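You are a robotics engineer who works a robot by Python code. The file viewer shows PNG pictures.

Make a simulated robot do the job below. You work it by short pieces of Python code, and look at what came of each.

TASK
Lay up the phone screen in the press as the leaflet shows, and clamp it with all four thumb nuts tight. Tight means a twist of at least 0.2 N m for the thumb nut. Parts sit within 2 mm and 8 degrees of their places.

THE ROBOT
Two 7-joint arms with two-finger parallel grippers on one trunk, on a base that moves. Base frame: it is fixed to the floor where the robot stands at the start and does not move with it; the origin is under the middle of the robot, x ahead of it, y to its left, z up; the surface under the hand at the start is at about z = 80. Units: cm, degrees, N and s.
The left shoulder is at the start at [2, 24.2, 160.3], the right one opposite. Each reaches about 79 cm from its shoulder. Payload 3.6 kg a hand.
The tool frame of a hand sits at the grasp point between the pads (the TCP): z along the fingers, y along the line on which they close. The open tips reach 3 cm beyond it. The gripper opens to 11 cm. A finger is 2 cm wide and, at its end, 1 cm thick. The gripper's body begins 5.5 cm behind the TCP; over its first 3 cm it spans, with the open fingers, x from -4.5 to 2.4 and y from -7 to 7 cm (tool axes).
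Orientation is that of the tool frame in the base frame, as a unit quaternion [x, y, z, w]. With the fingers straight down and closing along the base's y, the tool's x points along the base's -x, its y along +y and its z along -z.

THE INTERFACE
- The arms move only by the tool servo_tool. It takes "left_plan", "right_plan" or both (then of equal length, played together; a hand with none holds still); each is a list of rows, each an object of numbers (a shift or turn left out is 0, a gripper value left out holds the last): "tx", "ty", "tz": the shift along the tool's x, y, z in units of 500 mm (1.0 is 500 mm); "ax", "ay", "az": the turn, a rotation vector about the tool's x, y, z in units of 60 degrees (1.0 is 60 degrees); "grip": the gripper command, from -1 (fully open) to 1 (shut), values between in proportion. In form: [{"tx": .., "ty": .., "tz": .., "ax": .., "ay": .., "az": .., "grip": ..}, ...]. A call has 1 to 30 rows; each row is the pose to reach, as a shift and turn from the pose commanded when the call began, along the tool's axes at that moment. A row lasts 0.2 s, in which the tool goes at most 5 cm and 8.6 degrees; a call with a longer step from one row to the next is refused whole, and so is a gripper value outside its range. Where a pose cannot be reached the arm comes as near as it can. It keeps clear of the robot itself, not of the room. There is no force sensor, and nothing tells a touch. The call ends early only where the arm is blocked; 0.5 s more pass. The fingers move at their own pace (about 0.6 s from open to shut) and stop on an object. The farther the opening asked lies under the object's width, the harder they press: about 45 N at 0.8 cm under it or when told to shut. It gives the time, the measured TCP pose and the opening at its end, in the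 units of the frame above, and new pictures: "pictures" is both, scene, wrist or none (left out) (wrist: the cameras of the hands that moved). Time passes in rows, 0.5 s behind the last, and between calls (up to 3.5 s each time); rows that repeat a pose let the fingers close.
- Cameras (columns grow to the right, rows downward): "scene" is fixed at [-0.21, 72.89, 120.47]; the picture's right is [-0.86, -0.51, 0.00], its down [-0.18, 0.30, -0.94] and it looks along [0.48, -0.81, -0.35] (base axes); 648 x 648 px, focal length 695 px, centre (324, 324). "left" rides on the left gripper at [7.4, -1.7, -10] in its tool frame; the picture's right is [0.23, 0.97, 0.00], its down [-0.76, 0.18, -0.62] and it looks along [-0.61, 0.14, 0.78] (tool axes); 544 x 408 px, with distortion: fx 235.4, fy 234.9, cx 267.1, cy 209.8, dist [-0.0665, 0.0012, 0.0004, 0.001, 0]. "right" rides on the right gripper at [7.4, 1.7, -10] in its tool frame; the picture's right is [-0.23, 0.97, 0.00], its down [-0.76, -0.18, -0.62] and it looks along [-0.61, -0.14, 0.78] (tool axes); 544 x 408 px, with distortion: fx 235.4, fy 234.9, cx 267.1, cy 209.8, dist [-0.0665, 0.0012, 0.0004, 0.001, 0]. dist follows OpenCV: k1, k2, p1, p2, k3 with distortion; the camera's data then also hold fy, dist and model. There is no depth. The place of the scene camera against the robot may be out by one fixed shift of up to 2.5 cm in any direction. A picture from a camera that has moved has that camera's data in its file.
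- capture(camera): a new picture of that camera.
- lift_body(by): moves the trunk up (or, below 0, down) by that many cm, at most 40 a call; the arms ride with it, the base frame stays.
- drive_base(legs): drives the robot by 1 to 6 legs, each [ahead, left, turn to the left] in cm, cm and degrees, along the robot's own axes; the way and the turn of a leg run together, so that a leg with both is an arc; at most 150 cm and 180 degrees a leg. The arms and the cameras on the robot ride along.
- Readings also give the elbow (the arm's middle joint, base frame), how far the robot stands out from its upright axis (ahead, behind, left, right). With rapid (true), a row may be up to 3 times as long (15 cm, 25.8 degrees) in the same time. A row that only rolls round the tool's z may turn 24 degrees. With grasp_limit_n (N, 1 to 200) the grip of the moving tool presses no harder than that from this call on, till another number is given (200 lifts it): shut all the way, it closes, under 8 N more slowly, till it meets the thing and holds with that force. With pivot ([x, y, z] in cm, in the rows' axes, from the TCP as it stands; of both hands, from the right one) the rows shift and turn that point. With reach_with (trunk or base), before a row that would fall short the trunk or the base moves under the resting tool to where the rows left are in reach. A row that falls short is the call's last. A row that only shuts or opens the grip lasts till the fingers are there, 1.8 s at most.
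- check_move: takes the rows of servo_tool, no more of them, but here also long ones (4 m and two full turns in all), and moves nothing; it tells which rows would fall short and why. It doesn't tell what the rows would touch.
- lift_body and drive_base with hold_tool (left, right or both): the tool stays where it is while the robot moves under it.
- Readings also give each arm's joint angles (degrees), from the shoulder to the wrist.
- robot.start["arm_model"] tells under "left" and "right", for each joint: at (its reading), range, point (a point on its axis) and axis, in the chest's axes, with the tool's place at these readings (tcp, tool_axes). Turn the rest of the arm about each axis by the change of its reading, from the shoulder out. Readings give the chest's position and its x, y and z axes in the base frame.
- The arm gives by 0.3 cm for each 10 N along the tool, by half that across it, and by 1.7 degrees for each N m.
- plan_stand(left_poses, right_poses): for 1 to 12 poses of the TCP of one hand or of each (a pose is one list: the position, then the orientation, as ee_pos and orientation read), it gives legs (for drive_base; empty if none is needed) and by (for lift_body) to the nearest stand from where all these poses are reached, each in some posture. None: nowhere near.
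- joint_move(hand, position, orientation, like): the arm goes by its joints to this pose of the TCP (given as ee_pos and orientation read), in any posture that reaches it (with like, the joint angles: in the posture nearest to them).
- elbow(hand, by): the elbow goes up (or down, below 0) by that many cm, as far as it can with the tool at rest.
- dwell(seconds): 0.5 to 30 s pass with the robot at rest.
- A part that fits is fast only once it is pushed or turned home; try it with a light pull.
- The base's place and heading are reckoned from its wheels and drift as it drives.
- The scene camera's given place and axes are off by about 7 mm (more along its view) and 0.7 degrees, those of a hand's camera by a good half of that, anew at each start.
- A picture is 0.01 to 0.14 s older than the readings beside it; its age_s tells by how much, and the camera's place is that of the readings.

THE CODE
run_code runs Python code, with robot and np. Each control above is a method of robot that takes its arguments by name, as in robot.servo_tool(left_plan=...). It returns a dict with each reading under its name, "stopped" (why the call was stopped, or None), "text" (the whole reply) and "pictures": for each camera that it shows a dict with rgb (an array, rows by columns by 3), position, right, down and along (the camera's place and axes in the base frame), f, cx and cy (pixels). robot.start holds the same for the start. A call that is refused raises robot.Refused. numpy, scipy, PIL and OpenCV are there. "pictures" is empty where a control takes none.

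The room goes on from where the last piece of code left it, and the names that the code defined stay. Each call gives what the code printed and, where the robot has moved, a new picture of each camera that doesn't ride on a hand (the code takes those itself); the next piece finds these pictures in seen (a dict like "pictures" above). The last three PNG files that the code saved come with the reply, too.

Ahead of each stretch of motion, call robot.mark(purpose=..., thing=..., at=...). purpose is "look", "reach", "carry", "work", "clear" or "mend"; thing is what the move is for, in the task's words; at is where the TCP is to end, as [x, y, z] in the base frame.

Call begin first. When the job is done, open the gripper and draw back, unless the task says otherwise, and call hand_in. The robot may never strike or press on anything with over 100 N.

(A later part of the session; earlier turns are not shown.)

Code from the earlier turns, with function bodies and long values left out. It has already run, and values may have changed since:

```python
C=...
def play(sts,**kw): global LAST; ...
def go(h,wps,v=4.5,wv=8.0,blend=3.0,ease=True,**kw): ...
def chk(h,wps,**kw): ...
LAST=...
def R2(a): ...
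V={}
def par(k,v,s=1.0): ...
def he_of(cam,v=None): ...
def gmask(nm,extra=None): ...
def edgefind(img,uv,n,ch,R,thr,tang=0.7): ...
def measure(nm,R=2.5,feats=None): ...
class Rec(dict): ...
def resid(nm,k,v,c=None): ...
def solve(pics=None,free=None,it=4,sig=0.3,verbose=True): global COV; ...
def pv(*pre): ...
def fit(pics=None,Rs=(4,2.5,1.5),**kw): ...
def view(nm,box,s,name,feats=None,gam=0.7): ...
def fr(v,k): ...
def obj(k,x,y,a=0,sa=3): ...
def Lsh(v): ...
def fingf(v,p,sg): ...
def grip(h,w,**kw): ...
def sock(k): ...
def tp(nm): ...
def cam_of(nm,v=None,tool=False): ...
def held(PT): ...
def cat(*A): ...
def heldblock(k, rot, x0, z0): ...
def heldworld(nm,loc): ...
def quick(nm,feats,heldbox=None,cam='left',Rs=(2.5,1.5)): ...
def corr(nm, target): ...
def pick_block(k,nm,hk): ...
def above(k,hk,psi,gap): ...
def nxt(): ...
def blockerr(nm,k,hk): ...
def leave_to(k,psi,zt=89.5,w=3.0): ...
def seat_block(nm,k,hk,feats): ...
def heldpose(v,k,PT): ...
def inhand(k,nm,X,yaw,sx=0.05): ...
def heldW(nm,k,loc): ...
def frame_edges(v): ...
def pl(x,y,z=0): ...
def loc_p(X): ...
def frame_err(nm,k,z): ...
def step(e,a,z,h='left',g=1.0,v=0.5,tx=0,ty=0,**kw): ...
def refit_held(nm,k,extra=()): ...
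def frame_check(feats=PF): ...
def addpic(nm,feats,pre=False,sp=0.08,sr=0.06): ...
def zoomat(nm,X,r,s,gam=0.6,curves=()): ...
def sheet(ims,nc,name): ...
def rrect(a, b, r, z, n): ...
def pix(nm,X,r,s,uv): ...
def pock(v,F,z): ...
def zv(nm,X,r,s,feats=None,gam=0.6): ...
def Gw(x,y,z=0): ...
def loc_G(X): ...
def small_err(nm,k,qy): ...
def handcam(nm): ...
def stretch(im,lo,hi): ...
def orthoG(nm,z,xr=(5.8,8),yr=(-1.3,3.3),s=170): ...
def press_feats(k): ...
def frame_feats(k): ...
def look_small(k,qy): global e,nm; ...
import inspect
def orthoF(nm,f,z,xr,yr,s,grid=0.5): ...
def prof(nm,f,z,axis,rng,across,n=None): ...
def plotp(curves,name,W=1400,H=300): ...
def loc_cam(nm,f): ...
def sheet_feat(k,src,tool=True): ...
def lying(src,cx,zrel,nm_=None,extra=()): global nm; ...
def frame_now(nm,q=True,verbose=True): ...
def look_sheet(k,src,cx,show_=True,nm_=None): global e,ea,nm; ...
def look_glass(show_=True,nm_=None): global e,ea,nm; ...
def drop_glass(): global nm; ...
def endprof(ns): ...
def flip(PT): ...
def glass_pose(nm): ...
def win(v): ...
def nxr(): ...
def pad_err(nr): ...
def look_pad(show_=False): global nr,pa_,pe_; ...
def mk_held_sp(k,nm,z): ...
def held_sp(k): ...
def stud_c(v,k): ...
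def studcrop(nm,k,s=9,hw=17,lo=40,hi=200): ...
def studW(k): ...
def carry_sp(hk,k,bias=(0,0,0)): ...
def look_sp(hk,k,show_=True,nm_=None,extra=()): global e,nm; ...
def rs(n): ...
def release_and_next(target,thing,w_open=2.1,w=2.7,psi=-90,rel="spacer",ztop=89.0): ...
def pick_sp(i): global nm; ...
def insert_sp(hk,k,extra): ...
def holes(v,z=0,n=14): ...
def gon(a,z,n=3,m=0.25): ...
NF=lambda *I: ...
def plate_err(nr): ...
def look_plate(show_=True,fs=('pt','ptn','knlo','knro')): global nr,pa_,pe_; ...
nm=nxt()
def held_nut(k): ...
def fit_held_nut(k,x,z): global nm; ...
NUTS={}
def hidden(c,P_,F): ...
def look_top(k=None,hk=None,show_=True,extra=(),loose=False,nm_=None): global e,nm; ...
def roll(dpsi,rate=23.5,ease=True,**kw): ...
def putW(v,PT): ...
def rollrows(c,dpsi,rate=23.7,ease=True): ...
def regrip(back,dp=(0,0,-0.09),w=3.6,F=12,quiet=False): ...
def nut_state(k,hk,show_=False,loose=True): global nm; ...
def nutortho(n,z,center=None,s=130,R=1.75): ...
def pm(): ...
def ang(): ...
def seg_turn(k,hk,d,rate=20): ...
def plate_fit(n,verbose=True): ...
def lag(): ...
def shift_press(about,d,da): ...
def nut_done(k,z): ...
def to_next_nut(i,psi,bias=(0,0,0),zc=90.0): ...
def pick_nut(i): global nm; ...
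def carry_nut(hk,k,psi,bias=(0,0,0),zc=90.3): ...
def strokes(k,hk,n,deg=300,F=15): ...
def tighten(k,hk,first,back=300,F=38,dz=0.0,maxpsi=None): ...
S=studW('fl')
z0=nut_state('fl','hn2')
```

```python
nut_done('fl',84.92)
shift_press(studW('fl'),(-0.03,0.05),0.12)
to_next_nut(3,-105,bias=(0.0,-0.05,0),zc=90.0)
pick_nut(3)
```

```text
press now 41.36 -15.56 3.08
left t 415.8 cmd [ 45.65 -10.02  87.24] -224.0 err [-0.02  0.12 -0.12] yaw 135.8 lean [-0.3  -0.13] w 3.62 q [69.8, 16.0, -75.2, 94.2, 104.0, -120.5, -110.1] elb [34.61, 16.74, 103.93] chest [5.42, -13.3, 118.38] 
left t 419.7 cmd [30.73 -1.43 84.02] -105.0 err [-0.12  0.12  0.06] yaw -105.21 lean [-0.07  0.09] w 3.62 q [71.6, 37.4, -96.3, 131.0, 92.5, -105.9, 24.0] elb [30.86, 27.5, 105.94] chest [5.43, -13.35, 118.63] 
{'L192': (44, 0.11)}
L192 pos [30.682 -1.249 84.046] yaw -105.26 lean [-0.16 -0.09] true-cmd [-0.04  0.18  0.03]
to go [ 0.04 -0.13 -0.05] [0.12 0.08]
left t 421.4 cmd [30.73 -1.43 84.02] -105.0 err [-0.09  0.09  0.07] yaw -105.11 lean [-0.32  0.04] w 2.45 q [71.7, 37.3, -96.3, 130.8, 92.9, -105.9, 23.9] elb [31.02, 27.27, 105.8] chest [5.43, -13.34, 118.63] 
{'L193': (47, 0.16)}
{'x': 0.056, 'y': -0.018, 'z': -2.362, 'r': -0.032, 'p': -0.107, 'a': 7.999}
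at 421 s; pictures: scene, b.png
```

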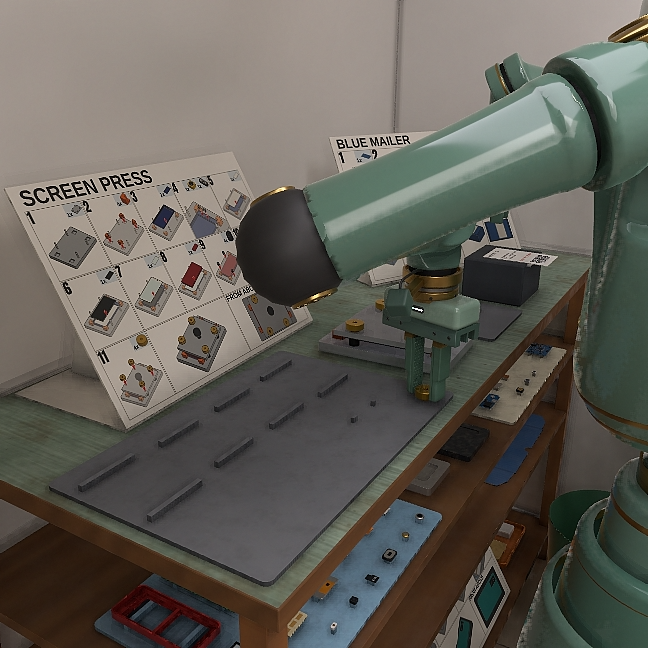

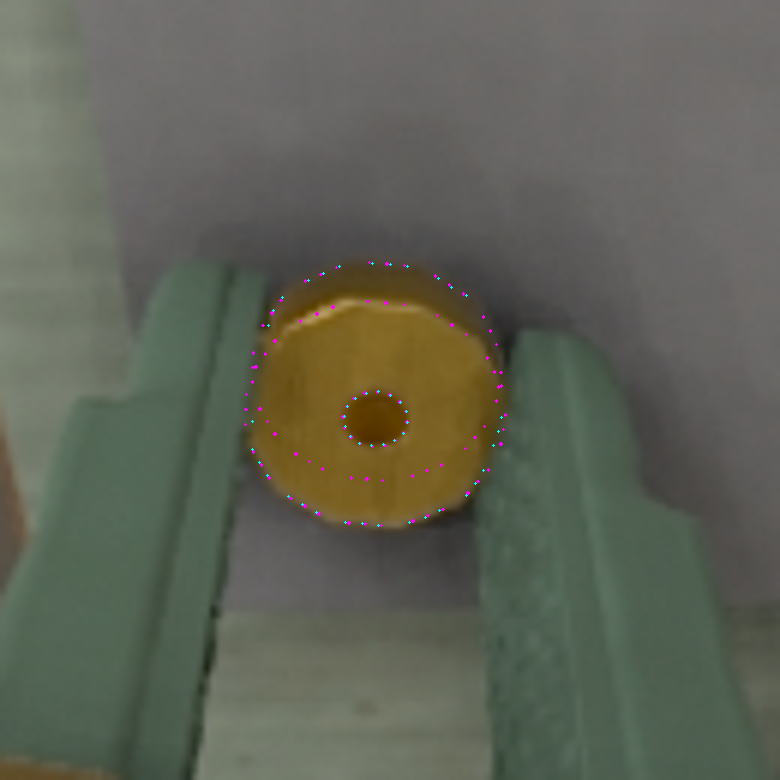

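```python
S=studW('nr'); chk('left',[dict(dp=[0,0,7]),dict(p=[S[0],S[1],90.4],psi=28),dict(p=[S[0],S[1],87.5]),dict(psi=-292)])
carry_nut('hn3','nr',28,bias=(0.09,0.02,0.03),zc=90.4)
look_top('nr','hn3',extra=['Unlt','Ufrt','Uflt'],loose=True); rs(nm)
```

```text
every row is in reach
left t 425.6 cmd [ 37.19 -21.1   88.42] 28.0 err [-0.11 -0.08 -0.13] yaw 27.77 lean [-0.14  0.08] w 2.47 q [91.5, -1.7, -102.6, 94.5, 109.9, -93.6, 153.7] elb [38.27, 6.88, 113.64] chest [5.44, -13.35, 118.6] 
{'L194': (91, 0.15)}
L194 pos [ 37.104 -21.096  88.349] yaw 27.32 lean [-0.18  0.07] true-cmd [-0.09  0.   -0.07] vs reading [-0.0, -0.02, 0.08, 0.01, 0.0, -0.36]
TCP off stud [-0.055  0.014  3.792]
{'L194': (137, 0.14)}
nut bottom off stud tip [0.001 0.035 0.096] in hand [0.069, -0.015, -2.375, -0.059, 0.074, 7.69]
L194 {'pt': (3, 0.02, 0.06), 'ptn': (34, 0.03, 0.13), 'Wf': (3, -0.22, 0.16), 'Wn': (27, -0.1, 0.12), 'Wb': (6, -0.02, 0.1), 'Unlt': (18, 0.09, 0.11), 'hn3t': (19, 0.05, 0.3), 'hn3b': (11, -0.01, 0.15), 'hn3h': (16, 0.09, 0.1)}
at 426 s; pictures: scene, a.png
```

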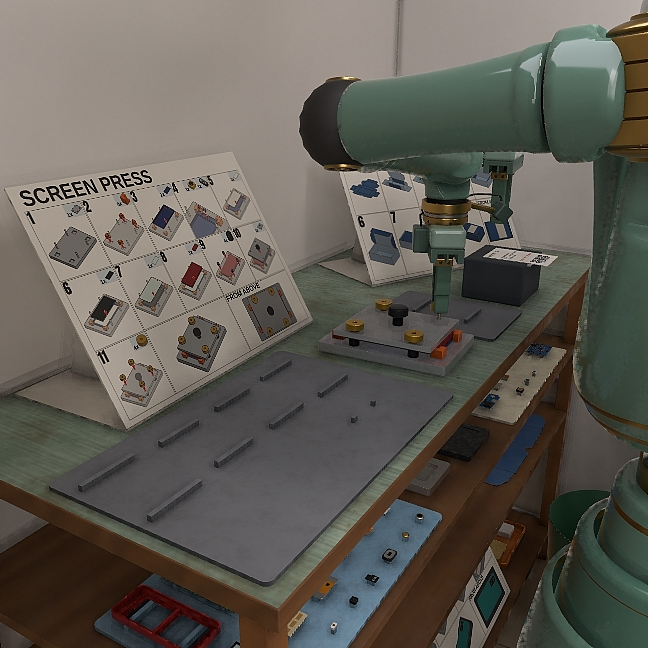

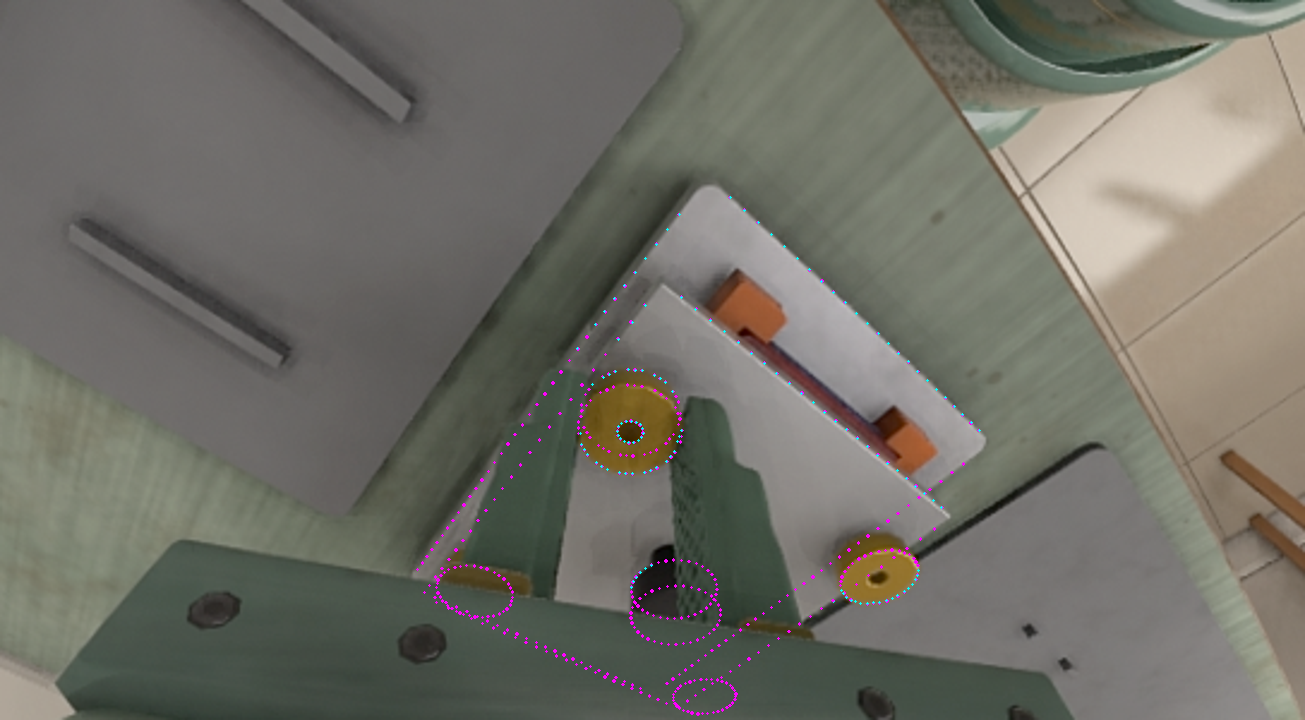

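```python
go('left',[dict(dp=[0.02,-0.02,-0.1],blend=0.05,v=0.2),dict(dp=[0.01,0.0,-0.72])],v=0.3)
z0=nut_state('nr','hn3')
if z0<85.45:
    robot.mark(purpose="work", thing="thumb nut", at=list(C['left']['p']))
    roll(-320,rate=20)
    nut_state('nr','hn3',True); view(nm,(0,0,544,300),2.4,'a.png')
```

```text
left t 426.6 cmd [ 37.22 -21.12  87.6 ] 28.0 err [ 0.04 -0.04  0.09] yaw 27.77 lean [-0.22 -0.05] w 2.44 q [90.6, -1.6, -103.0, 94.1, 108.9, -93.0, 153.2] elb [38.07, 7.2, 113.21] chest [5.42, -13.37, 118.61] 
{'L195': (86, 0.13)}
L195 psi 28 TCP off stud [-0.052 -0.005] z 87.692 true-cmd [-0.11  0.    0.09] yaw lag -0.67 press moved? [-0.19, 0.02, -0.38] | nut top 85.326 gap 0.406 in hand z -2.37 angle to jaws 9.4 w 2.44
left t 430.4 cmd [ 37.22 -21.12  87.6 ] -292.0 err [-0.15 -0.05 -0.01] yaw 67.98 lean [0.13 0.22] w 2.46 q [63.1, -2.3, -75.6, 93.9, 103.7, -133.7, -156.0] elb [33.02, 6.87, 100.67] chest [5.43, -13.25, 118.36] 
{'L196': (90, 0.91)}
L196 psi -292 TCP off stud [-0.078  0.288] z 87.677 true-cmd [-0.14  0.3   0.08] yaw lag -2.06 press moved? [-0.06, 0.3, -1.95] | nut top 85.633 gap 0.713 in hand z -2.04 angle to jaws -1.4 w 2.46
at 430 s; pictures: scene, b.png, a.png
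```

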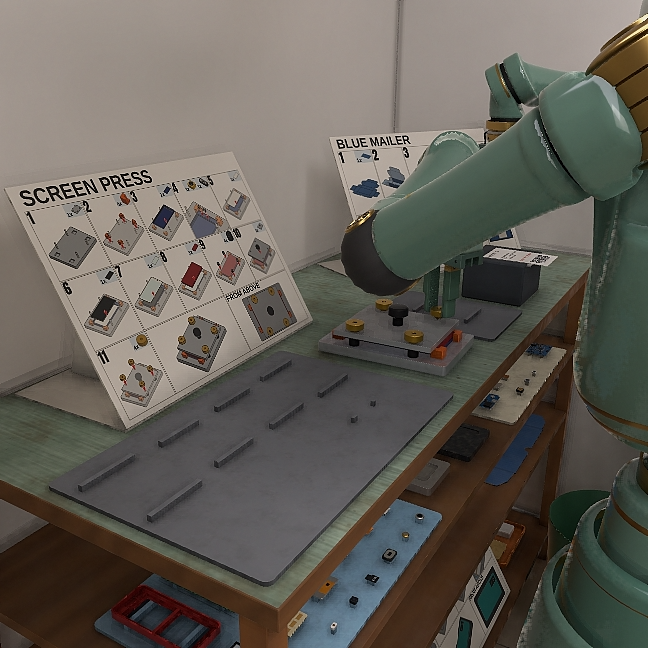

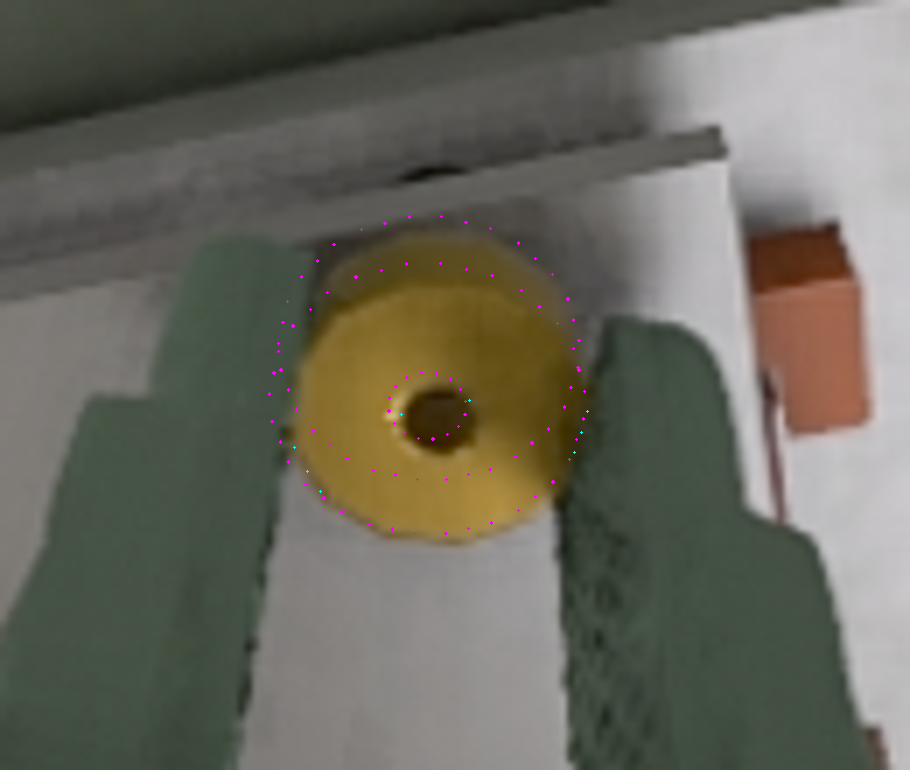

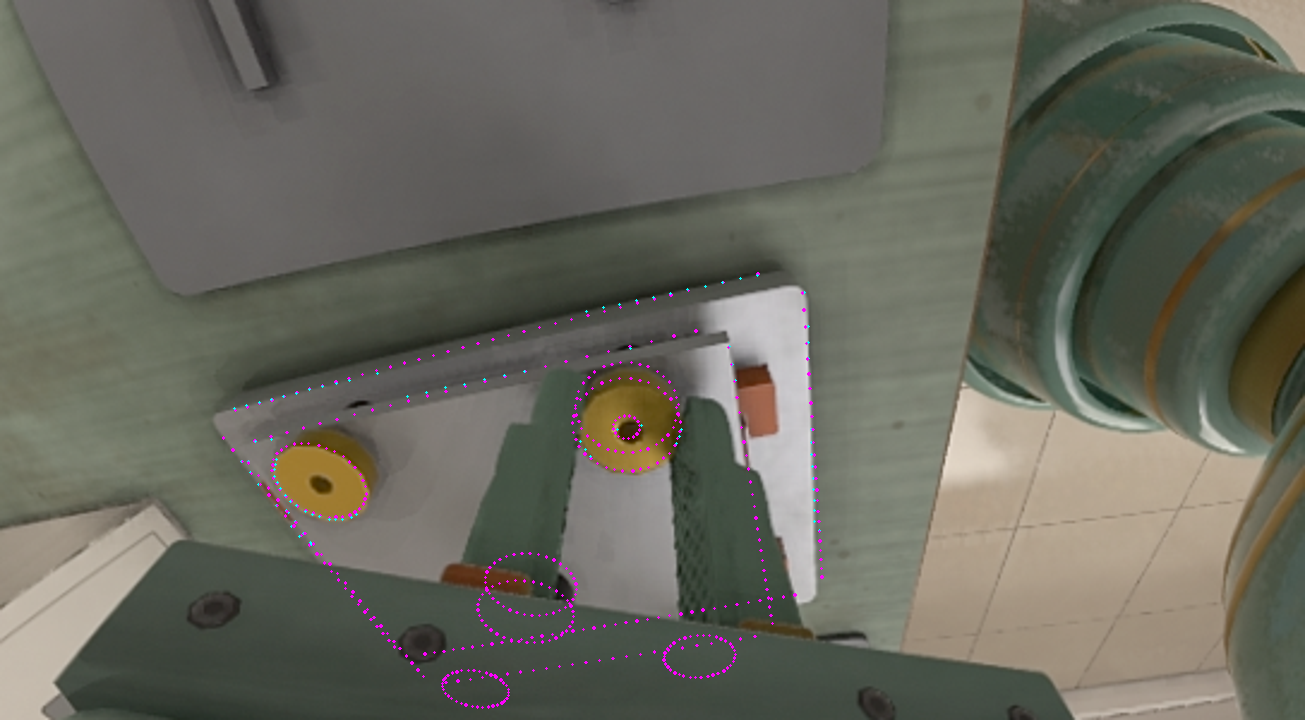

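```python
exec(inspect.getsource(nut_state).replace("Rs=(8,5,3,1.5)","Rs=(3,2.5,2,1.5)").replace("((0,0.4),(1,0.4),(5,1.5))","((0,0.2),(1,0.2),(5,0.6))"))
V['hn3z']=-2.37
nut_state('nr','hn3',True); view(nm,(0,0,544,300),2.4,'a.png')
```

```text
{'L197': (109, 0.21)}
L197 psi -292 TCP off stud [-0.03  -0.058] z 87.618 true-cmd [-0.09 -0.05  0.02] yaw lag -0.28 press moved? [-0.02, -0.05, -0.16] | nut top 85.240 gap 0.320 in hand z -2.38 angle to jaws 8.9 w 2.46
at 430 s; pictures: b.png, a.png
```

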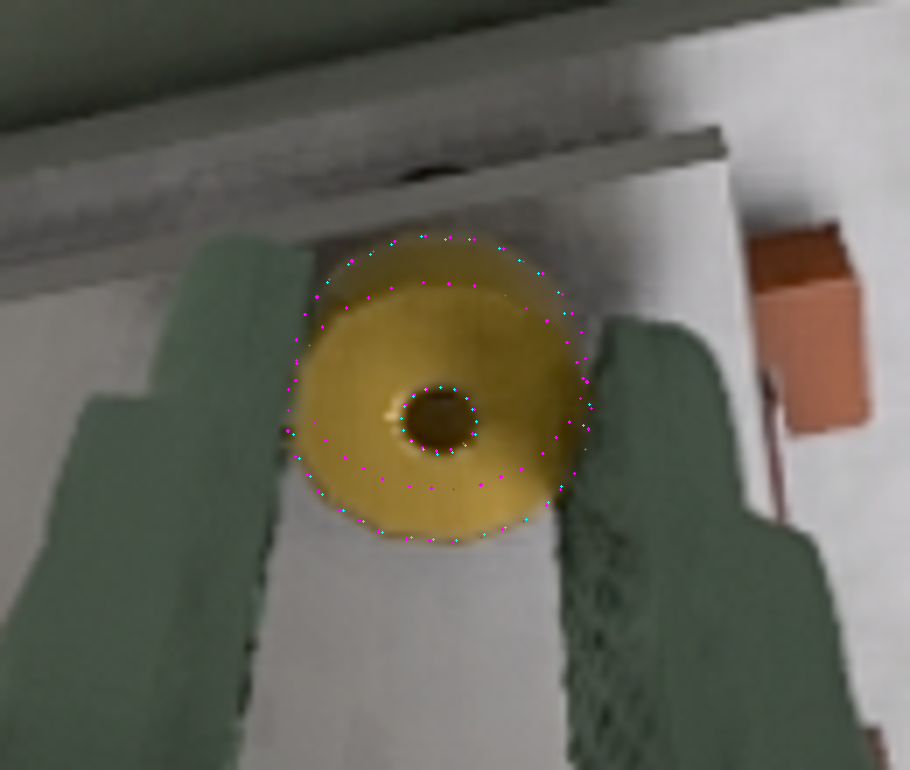

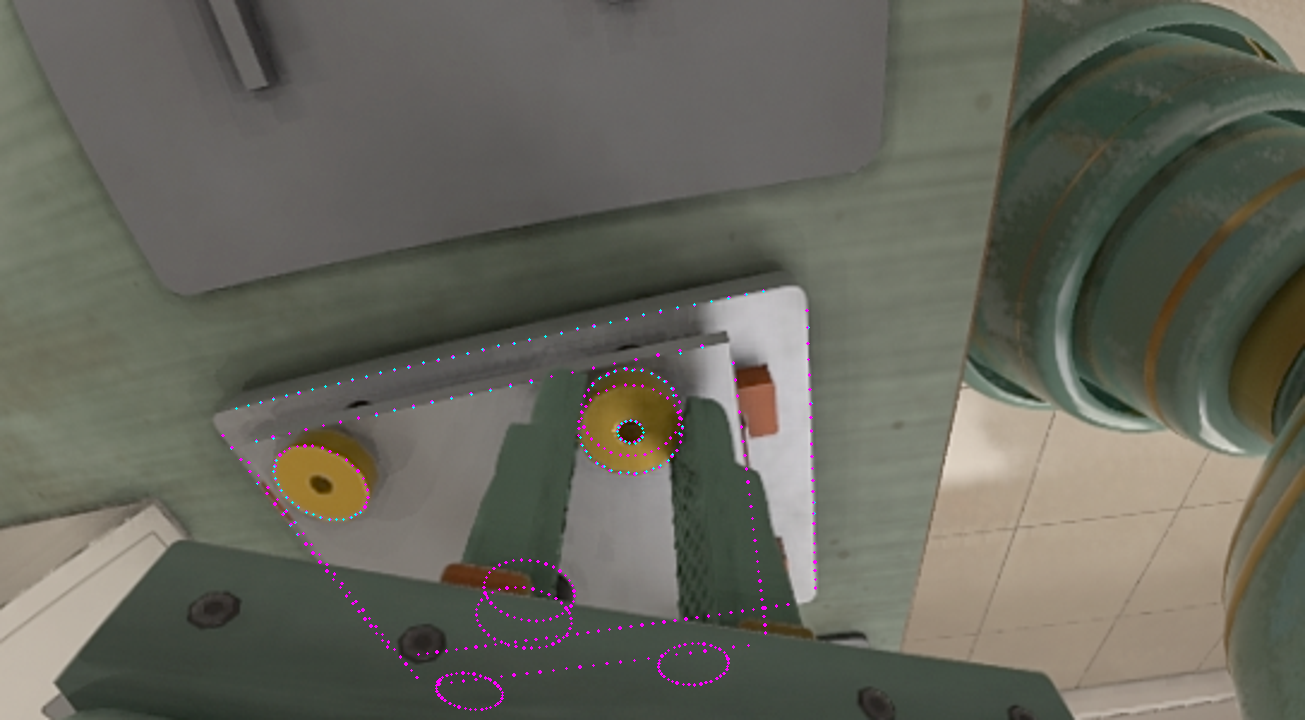

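```python
strokes('nr','hn3',3,deg=315)
print(NUTS)
if 84.92<NUTS['nr']<85.02: print(tighten('nr','hn3',205,back=270,F=42,dz=-0.03))
```

```text
left t 435.5 cmd [ 37.23 -21.1   87.51] 23.0 err [-0.23 -0.04 -0.07] yaw 22.96 lean [-0.07 -0.25] w 2.45 q [89.4, -1.2, -102.2, 94.3, 108.0, -94.0, 148.8] elb [37.93, 7.26, 112.99] chest [5.47, -13.3, 118.38] 
left t 438.9 cmd [ 37.23 -21.1   87.51] -292.0 err [-0.07  0.08 -0.17] yaw 67.67 lean [-0.22  0.13] w 2.47 q [62.9, -2.0, -75.6, 94.0, 103.2, -133.2, -156.7] elb [32.75, 6.97, 100.73] chest [5.48, -13.2, 118.43] 
{'L198': (108, 0.17)}
L198 psi -292 TCP off stud [-0.043 -0.021] z 87.415 true-cmd [-0.11 -0.03 -0.1 ] yaw lag -0.48 press moved? [-0.03, -0.11, -0.15] | nut top 85.125 gap 0.205 in hand z -2.29 angle to jaws -7.2 w 2.47
   advance 0.115 lag -0.33
left t 444.2 cmd [ 37.24 -21.1   87.42] 23.0 err [-0.19 -0.09 -0.02] yaw 22.84 lean [0.11 0.02] w 2.47 q [89.2, -1.5, -101.9, 94.2, 108.0, -94.9, 149.2] elb [38.24, 7.37, 112.56] chest [5.49, -13.18, 118.39] 
left t 447.8 cmd [ 37.24 -21.1   87.42] -292.0 err [-0.2  -0.1   0.06] yaw 67.67 lean [-0.06  0.1 ] w 2.47 q [63.0, -2.1, -75.8, 94.0, 103.1, -133.0, -156.7] elb [33.17, 7.03, 100.54] chest [5.5, -13.2, 118.4] 
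{'L199': (96, 0.16)}
L199 psi -292 TCP off stud [-0.063 -0.076] z 87.393 true-cmd [-0.15 -0.09 -0.03] yaw lag -0.69 press moved? [0.01, 0.0, -0.28] | nut top 85.052 gap 0.132 in hand z -2.34 angle to jaws 10.7 w 2.47
   advance 0.073 lag -0.33
left t 452.9 cmd [ 37.26 -21.07  87.34] 23.0 err [-0.18 -0.09 -0.15] yaw 23.07 lean [-0.27  0.18] w 2.47 q [89.2, -1.6, -102.3, 93.7, 108.1, -94.4, 148.8] elb [38.1, 7.35, 112.64] chest [5.5, -13.18, 118.42] 
left t 456.3 cmd [ 37.26 -21.07  87.34] -292.0 err [-0.18 -0.01 -0.19] yaw 67.51 lean [-0.19 -0.13] w 2.47 q [62.2, -2.0, -75.3, 93.7, 102.6, -133.1, -157.5] elb [32.83, 7.0, 100.35] chest [5.25, -13.23, 118.44] 
{'L200': (97, 0.16)}
L200 psi -292 TCP off stud [-0.014 -0.009] z 87.212 true-cmd [-0.12 -0.05 -0.13] yaw lag -0.62 press moved? [0.06, -0.08, -0.05] | nut top 84.962 gap 0.042 in hand z -2.25 angle to jaws -5.6 w 2.47
   advance 0.09 lag -0.49
{'nl': 84.92, 'fr': 84.92, 'fl': 84.92, 'nr': np.float64(84.9621196142674)}
left t 460.5 cmd [ 37.27 -21.07  87.31] -22.0 err [-0.04 -0.02  0.03] yaw -22.01 lean [-0.02 -0.11] w 2.41 q [85.2, -0.7, -98.2, 93.9, 106.7, -99.8, 105.3] elb [37.54, 7.69, 110.52] chest [5.49, -13.29, 118.29] 
left t 462.9 cmd [ 37.27 -21.07  87.31] -227.0 err [-0.19  0.01 -0.12] yaw 133.44 lean [-0.21  0.09] w 2.41 q [67.7, -0.8, -80.9, 93.9, 103.3, -124.9, -93.3] elb [34.41, 7.54, 102.57] chest [5.38, -13.25, 118.53] 
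{'L201': (147, 0.78)}
L201 psi -227 TCP off stud [-0.08   0.153] z 87.194 true-cmd [-0.19  0.11 -0.11] yaw lag -0.26 press moved? [-0.01, 0.01, -0.57] | nut top 85.049 gap 0.129 in hand z -2.14 angle to jaws -2.8 w 2.41
   lag 0.44 abs angle 9.9
left t 463.8 cmd [ 37.27 -21.07  87.31] -239.0 err [-0.16 -0.02 -0.11] yaw 122.0 lean [-0.25  0.27] w 2.41 q [67.3, -1.1, -80.4, 93.6, 103.5, -126.0, -104.2] elb [34.36, 7.52, 102.26] chest [5.4, -13.24, 118.52] 
{'L202': (180, 0.28)}
L202 psi -239 TCP off stud [ 0.008 -0.018] z 87.229 true-cmd [-0.1  -0.06 -0.08] yaw lag 1.28 press moved? [0.06, -0.07, 0.23] | nut top 84.909 gap -0.011 in hand z -2.32 angle to jaws -3.3 w 2.41
   lag 1.0 abs angle 28.9 press 0.8
2
at 464 s; pictures: scene
```

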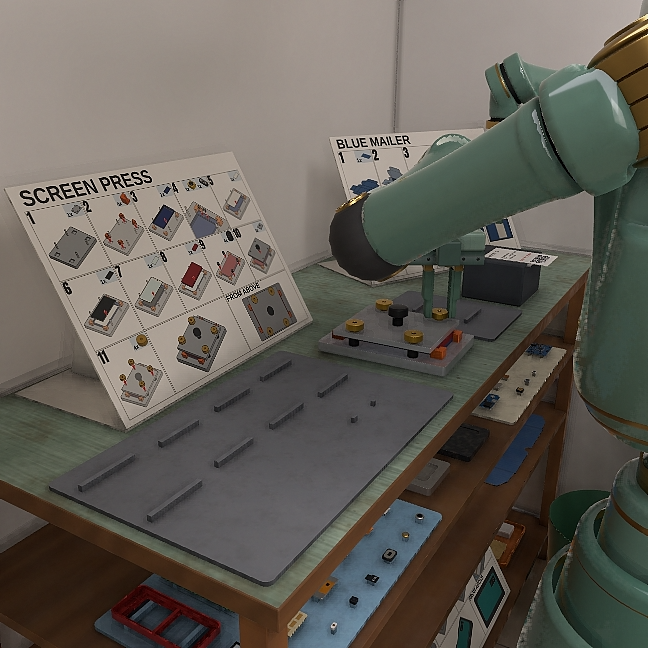

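```python
nut_done('nr',84.92)
def goto_nut(k,psi,zc):
    robot.mark(purpose="clear", thing="thumb nut", at=list(C['left']['p']+[0,0,2]))
    grip('left',3.7,grasp_limit_n=20)
    T=np.r_[studW(k)[:2]+[0.08,0.05],87.32]; robot.mark(purpose="reach", thing="thumb nut", at=list(T))
    p=C['left']['p']; u=(T-p)*[1,1,0]; u/=np.linalg.norm(u)
    go('left',[dict(p=[p[0],p[1],zc],v=1.5,blend=0.9),dict(p=[T[0],T[1],zc],psi=psi,v=3.0,blend=0.9),dict(p=T,v=0.9)])
goto_nut('fr',-210,89.4)
V['hn1z']=-2.35; nut_state('fr','hn1',True); NUTS['fr']=84.92
```

```text
left t 464.3 cmd [ 37.27 -21.07  87.31] -239.0 err [-0.07  0.    0.02] yaw 120.92 lean [ 0.1  -0.06] w 3.71 q [67.1, -1.0, -80.1, 93.9, 103.0, -125.9, -105.4] elb [33.84, 7.31, 102.14] chest [5.33, -13.33, 118.48] 
left t 466.5 cmd [ 46.21 -20.58  87.32] -210.0 err [ 0.02  0.05 -0.25] yaw 149.73 lean [-0.06 -0.22] w 3.71 q [70.4, -3.5, -74.5, 74.6, 99.0, -120.1, -97.2] elb [35.02, 6.27, 104.07] chest [5.49, -13.22, 118.23] 
{'L203': (69, 0.23)}
L203 psi -210 TCP off stud [0.147 0.112] z 87.018 true-cmd [ 0.07  0.06 -0.3 ] yaw lag -0.42 press moved? [0.07, -0.01, -0.04] | nut top 84.842 gap -0.078 in hand z -2.18 angle to jaws -4.5 w 3.71
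at 467 s; pictures: scene, b.png
```

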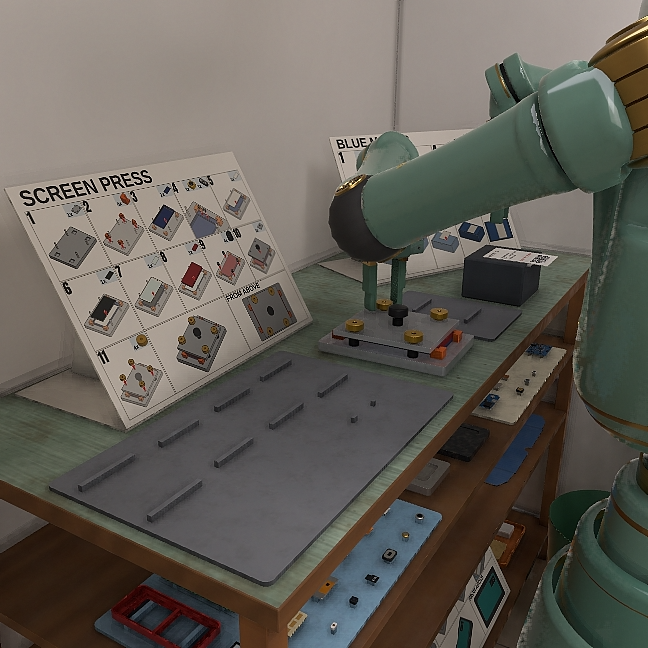

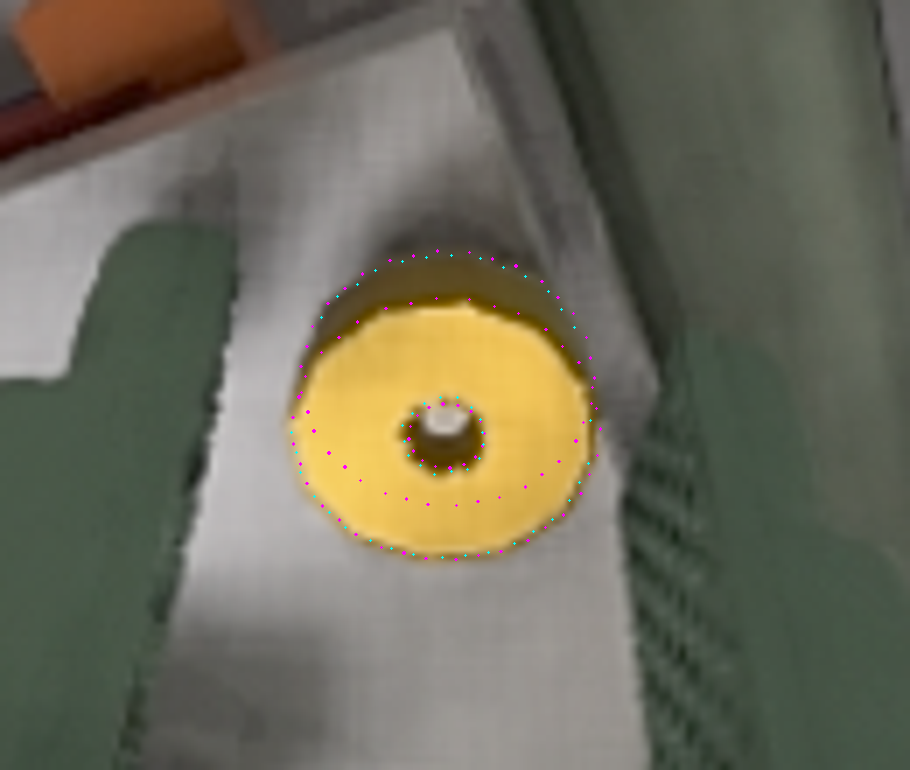

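```python
print(C)
print(NUTS)
print(lag())
```

```text
{'left': {'p': array([ 46.20718047, -20.57810404,  87.32      ]), 'psi': -210.0, 'tilt': 0.0, 'w': 3.7}, 'right': {'p': array([ 36., -43.,  98.]), 'psi': 8.0, 'tilt': 0.0, 'w': 4.0}}
{'nl': 84.92, 'fr': 84.92, 'fl': 84.92, 'nr': 84.92}
-0.2690656420744517
at 467 s; pictures: none, as the robot has not moved
```

```python
c=C['left']
robot.mark(purpose="work",thing="thumb nut",at=list(c['p']))
p=c['p']+np.array([-0.07,-0.05,0.05])
r=play({'left':np.array([np.r_[p,-213,0,3.7],np.r_[p,-213,0,0.0]])},grasp_limit_n=42)
print('lag',lag(), LAST.get('left_opening'), [k for k in LAST if 'left' in k])
def tw(d):
    c=C['left']
    r=play({'left':np.array([np.r_[c['p'],c['psi']-d*x,0,0] for x in (0.4,0.8,1.0)])})
    print('psi',C['left']['psi'],'lag',round(lag(),2),{k:LAST[k] for k in LAST if 'left' in k and ('open' in k or 'grip' in k)})
tw(10)
```

```text
left t 467.2 cmd [ 46.14 -20.63  87.37] -213.0 err [-0.06  0.04 -0.25] yaw 147.01 lean [-0.03 -0.11] w 2.5 q [70.3, -3.4, -74.5, 75.0, 99.2, -120.3, -99.4] elb [34.8, 6.05, 103.73] chest [5.49, -13.22, 118.23] 
lag 0.007520368152881929 None ['left_ee_pos', 'left_orientation', 'left_width', 'left_joint angles', 'left_elbow', "left joints allow a turn about the tool's z of", 'trunk travel left (down, up)']
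left t 468.1 cmd [ 46.14 -20.63  87.37] -223.0 err [-0.05  0.03 -0.25] yaw 136.82 lean [-0.21  0.08] w 2.44 q [70.0, -3.8, -74.1, 74.7, 99.1, -121.1, -109.4] elb [35.14, 5.83, 104.08] chest [5.52, -13.2, 118.23] 
psi -223.0 lag -0.18 {}
at 468 s; pictures: scene
```

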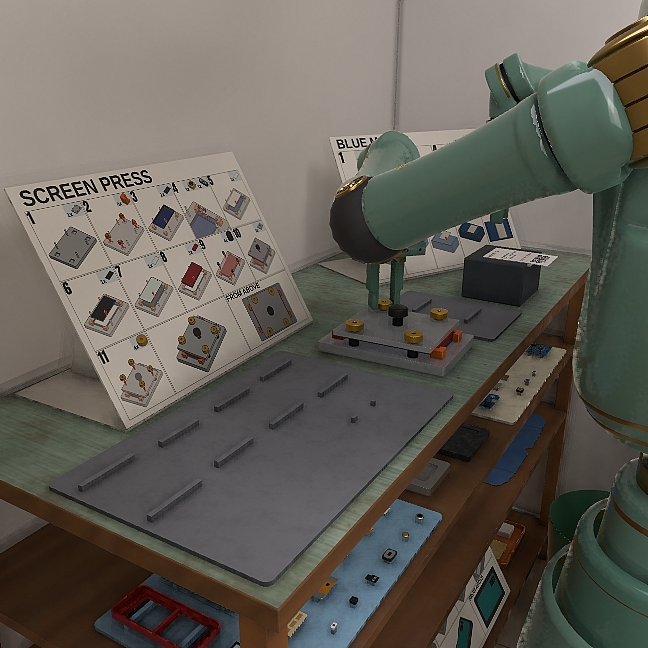

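```python
tw(11)
if lag()<0.65: tw(9)
```

```text
left t 469.0 cmd [ 46.14 -20.63  87.37] -234.0 err [-0.04 -0.   -0.24] yaw 126.77 lean [ 0.05 -0.15] w 2.39 q [69.6, -3.6, -73.6, 75.3, 98.6, -121.4, -119.2] elb [34.98, 6.03, 103.47] chest [5.61, -13.23, 118.34] 
psi -234.0 lag 0.77 {}
at 469 s; pictures: scene
```

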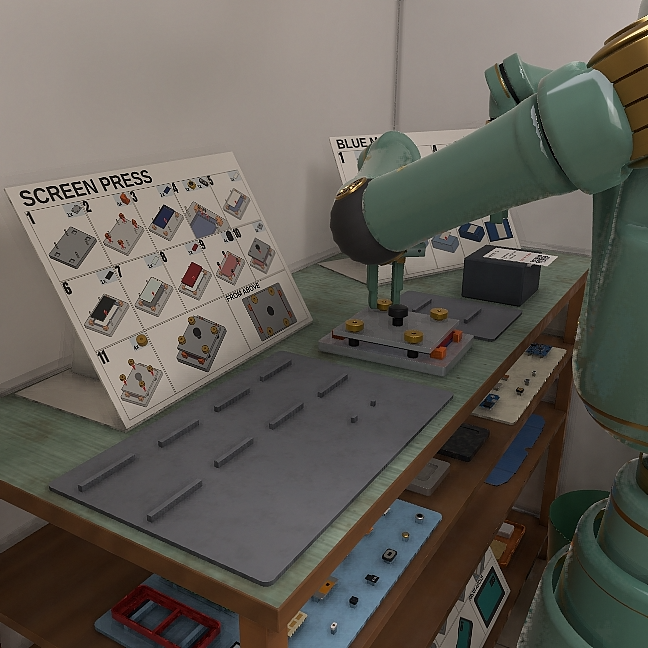

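```python
print(studW('nl'))
goto_nut('nl',-200,90.4)
print(lag())
try:
    nut_state('nl','hn0',True)
except Exception as e: print(e)
```

```text
[ 36.5895419  -10.51525456  84.557194  ]
left t 469.7 cmd [ 46.14 -20.63  87.37] -234.0 err [-0.21  0.01 -0.09] yaw 125.74 lean [ 0.05 -0.15] w 3.67 q [69.7, -3.7, -73.5, 75.2, 98.8, -121.6, -120.3] elb [34.71, 6.19, 103.79] chest [5.52, -13.21, 118.29] 
left t 472.2 cmd [ 36.67 -10.47  87.32] -200.0 err [-0.12 -0.13 -0.01] yaw 159.61 lean [-0.19  0.27] w 3.67 q [70.6, 18.7, -83.7, 113.0, 105.6, -120.5, -67.9] elb [34.49, 18.14, 104.12] chest [5.5, -13.2, 118.32] 
-0.3948409533564927
{'L204': (109, 0.17)}
L204 psi -200 TCP off stud [ 0.014 -0.151] z 87.341 true-cmd [-0.07 -0.2   0.02] yaw lag -0.50 press moved? [0.11, -0.12, -0.07] | nut top 84.886 gap -0.034 in hand z -2.46 angle to jaws 5.8 w 3.67
at 472 s; pictures: scene, b.png
```

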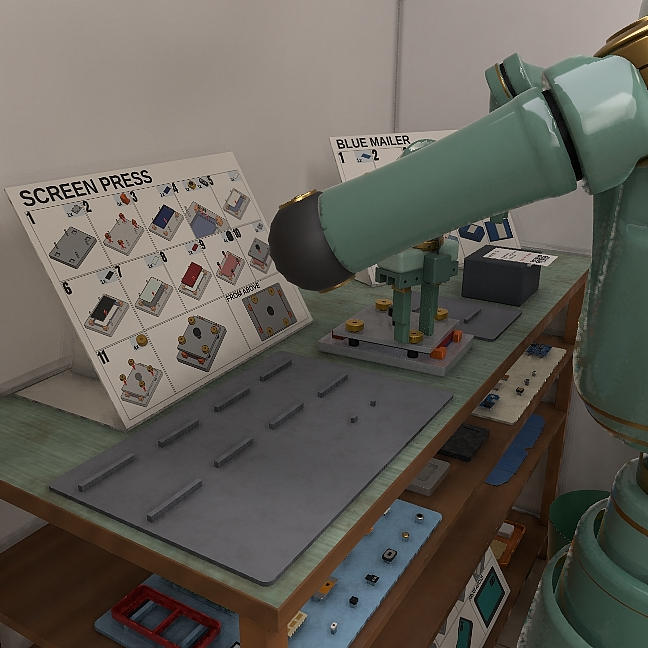

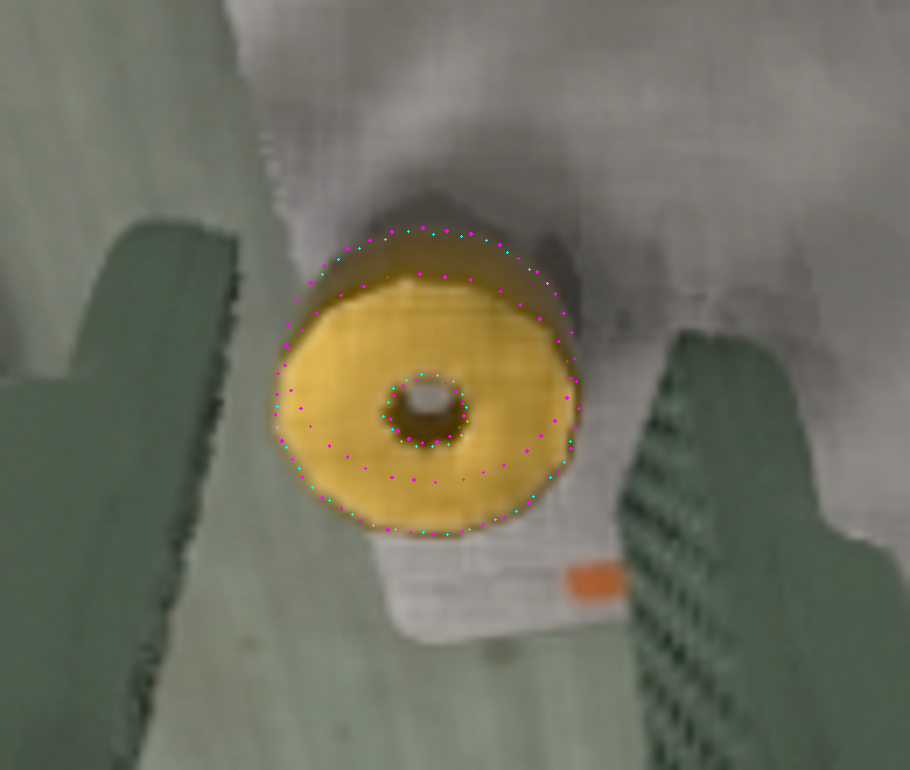

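```python
c=C['left']
p=c['p']+np.array([0.0,0.12,0.0])
robot.mark(purpose="work",thing="thumb nut",at=list(p))
r=play({'left':np.array([np.r_[p,-200,0,3.7],np.r_[p,-200,0,0.0]])},grasp_limit_n=42)
print('lag',lag())
tw(11)
if lag()<0.55: tw(9)
```

```text
left t 473.3 cmd [ 36.67 -10.35  87.32] -200.0 err [-0.11 -0.1  -0.03] yaw 159.85 lean [ 0.11 -0.02] w 2.42 q [70.3, 19.1, -83.5, 113.4, 105.1, -120.2, -68.0] elb [34.07, 18.68, 104.14] chest [5.5, -13.21, 118.32] 
lag -0.14864574104092299
left t 474.2 cmd [ 36.67 -10.35  87.32] -211.0 err [-0.1  -0.08 -0.03] yaw 149.84 lean [-0.14 -0.08] w 2.42 q [69.6, 19.3, -82.7, 113.4, 105.1, -120.8, -78.1] elb [34.49, 18.24, 103.25] chest [5.47, -13.24, 118.33] 
psi -211.0 lag 0.84 {}
at 474 s; pictures: scene
```

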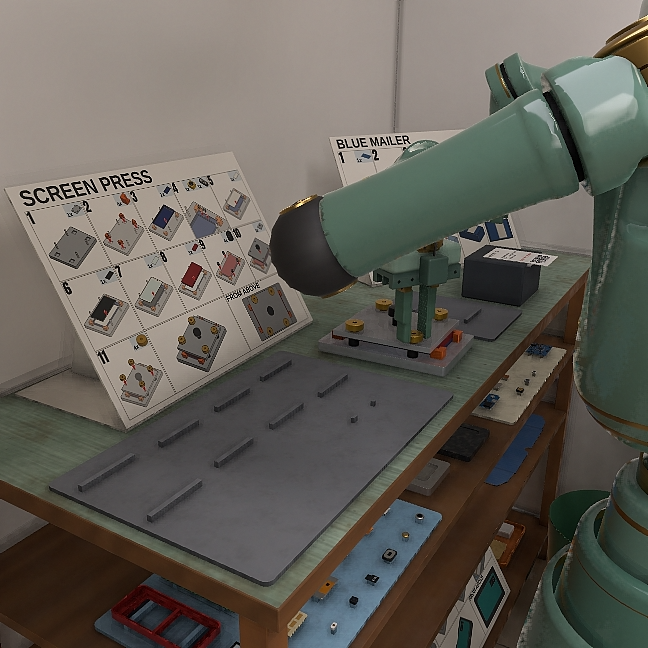

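```python
T=np.array([34.,3.,99.])
robot.mark(purpose="clear",thing="thumb nut",at=list(T))
grip('left',3.7,grasp_limit_n=20)
p=C['left']['p']
go('left',[dict(p=[p[0],p[1],91.5],v=1.5,blend=1.5),dict(p=T,w=8.0,v=3.5)])
from PIL import Image
for cam in ('left','right','scene'):
    r=robot.capture(camera=cam)
    pic=r['pictures'][cam]
    im=Image.fromarray(pic['rgb'])
    if cam=='scene': im=im.crop((305,280,490,390)).resize((185*6,110*6),Image.LANCZOS)
    else: im=im.resize((1088,816),Image.LANCZOS)
    im.save(f'fin_{cam}.png')
print(r['text'][:1200])
```

```text
left t 474.7 cmd [ 36.67 -10.35  87.32] -211.0 err [-0.04  0.09 -0.21] yaw 149.04 lean [-0.17 -0.19] w 3.71 q [69.4, 19.5, -82.6, 113.5, 105.0, -120.9, -79.3] elb [34.0, 18.41, 103.41] chest [5.5, -13.2, 118.32] 
left t 476.8 cmd [34.  3. 99.] -211.0 err [0.06 0.04 0.14] yaw 148.68 lean [0.14 0.08] w 8.0 q [84.7, 45.9, -75.2, 136.4, 130.3, -124.8, -78.5] elb [30.6, 31.15, 113.31] chest [5.28, -13.3, 118.54] 
taken
at 477 s; pictures: scene, fin_left.png, fin_right.png, fin_scene.png
```

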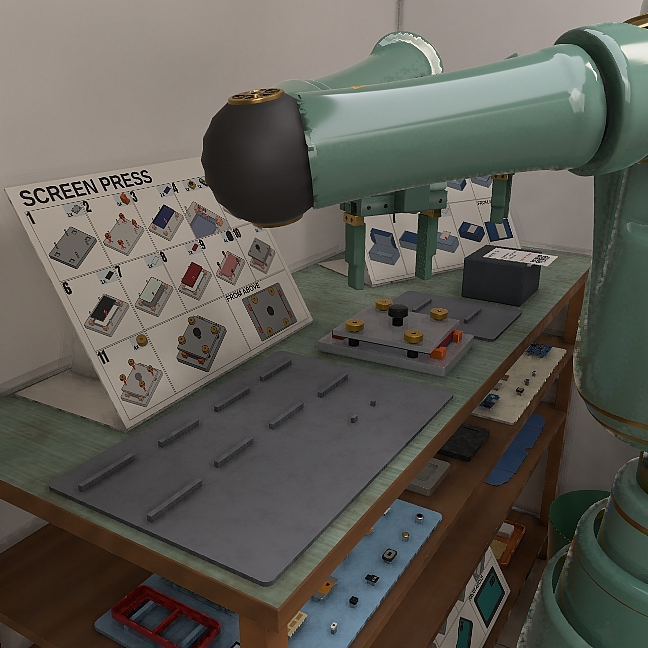

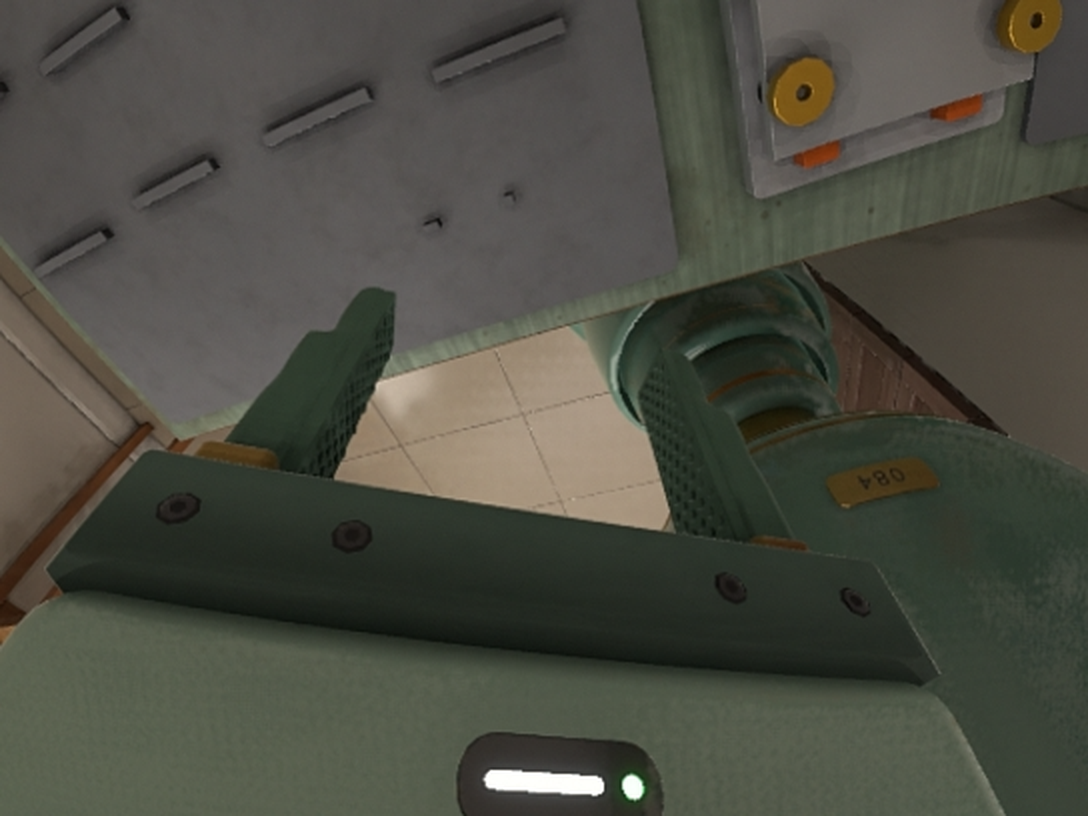

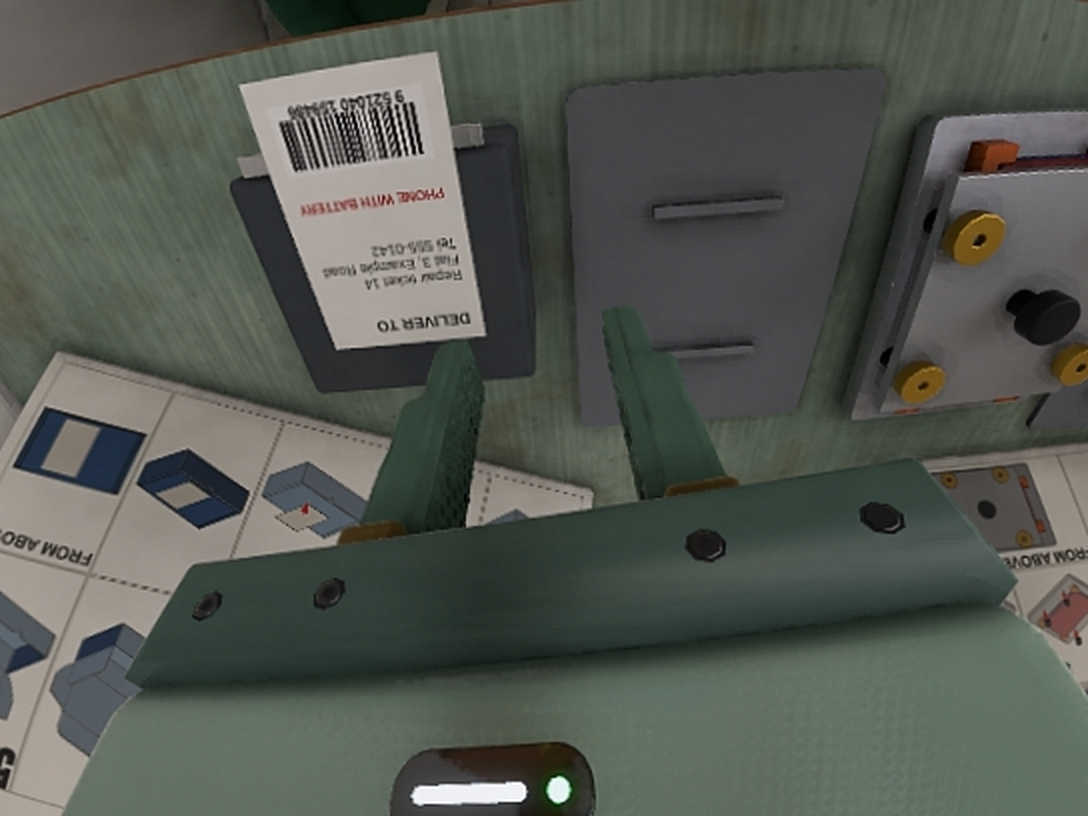

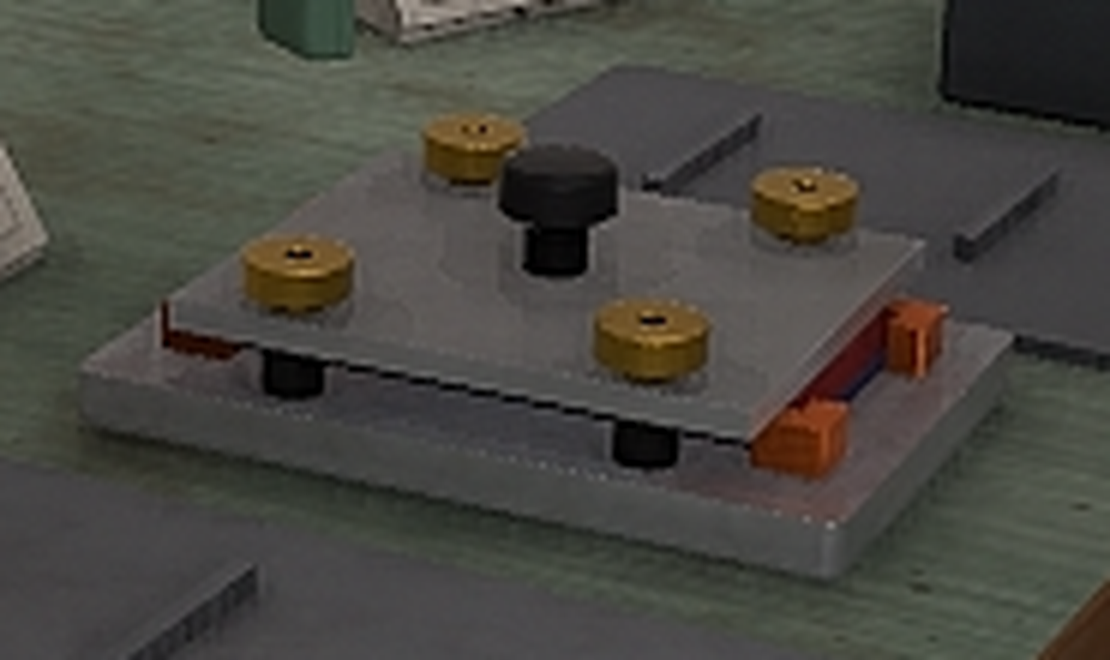

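```python
a=robot.start['pictures']['scene']['rgb']; b=robot.capture(camera='scene')['pictures']['scene']['rgb']
Image.fromarray(np.hstack([a,b])).save('cmp.png')
```

```text
at 477 s; pictures: cmp.png
```

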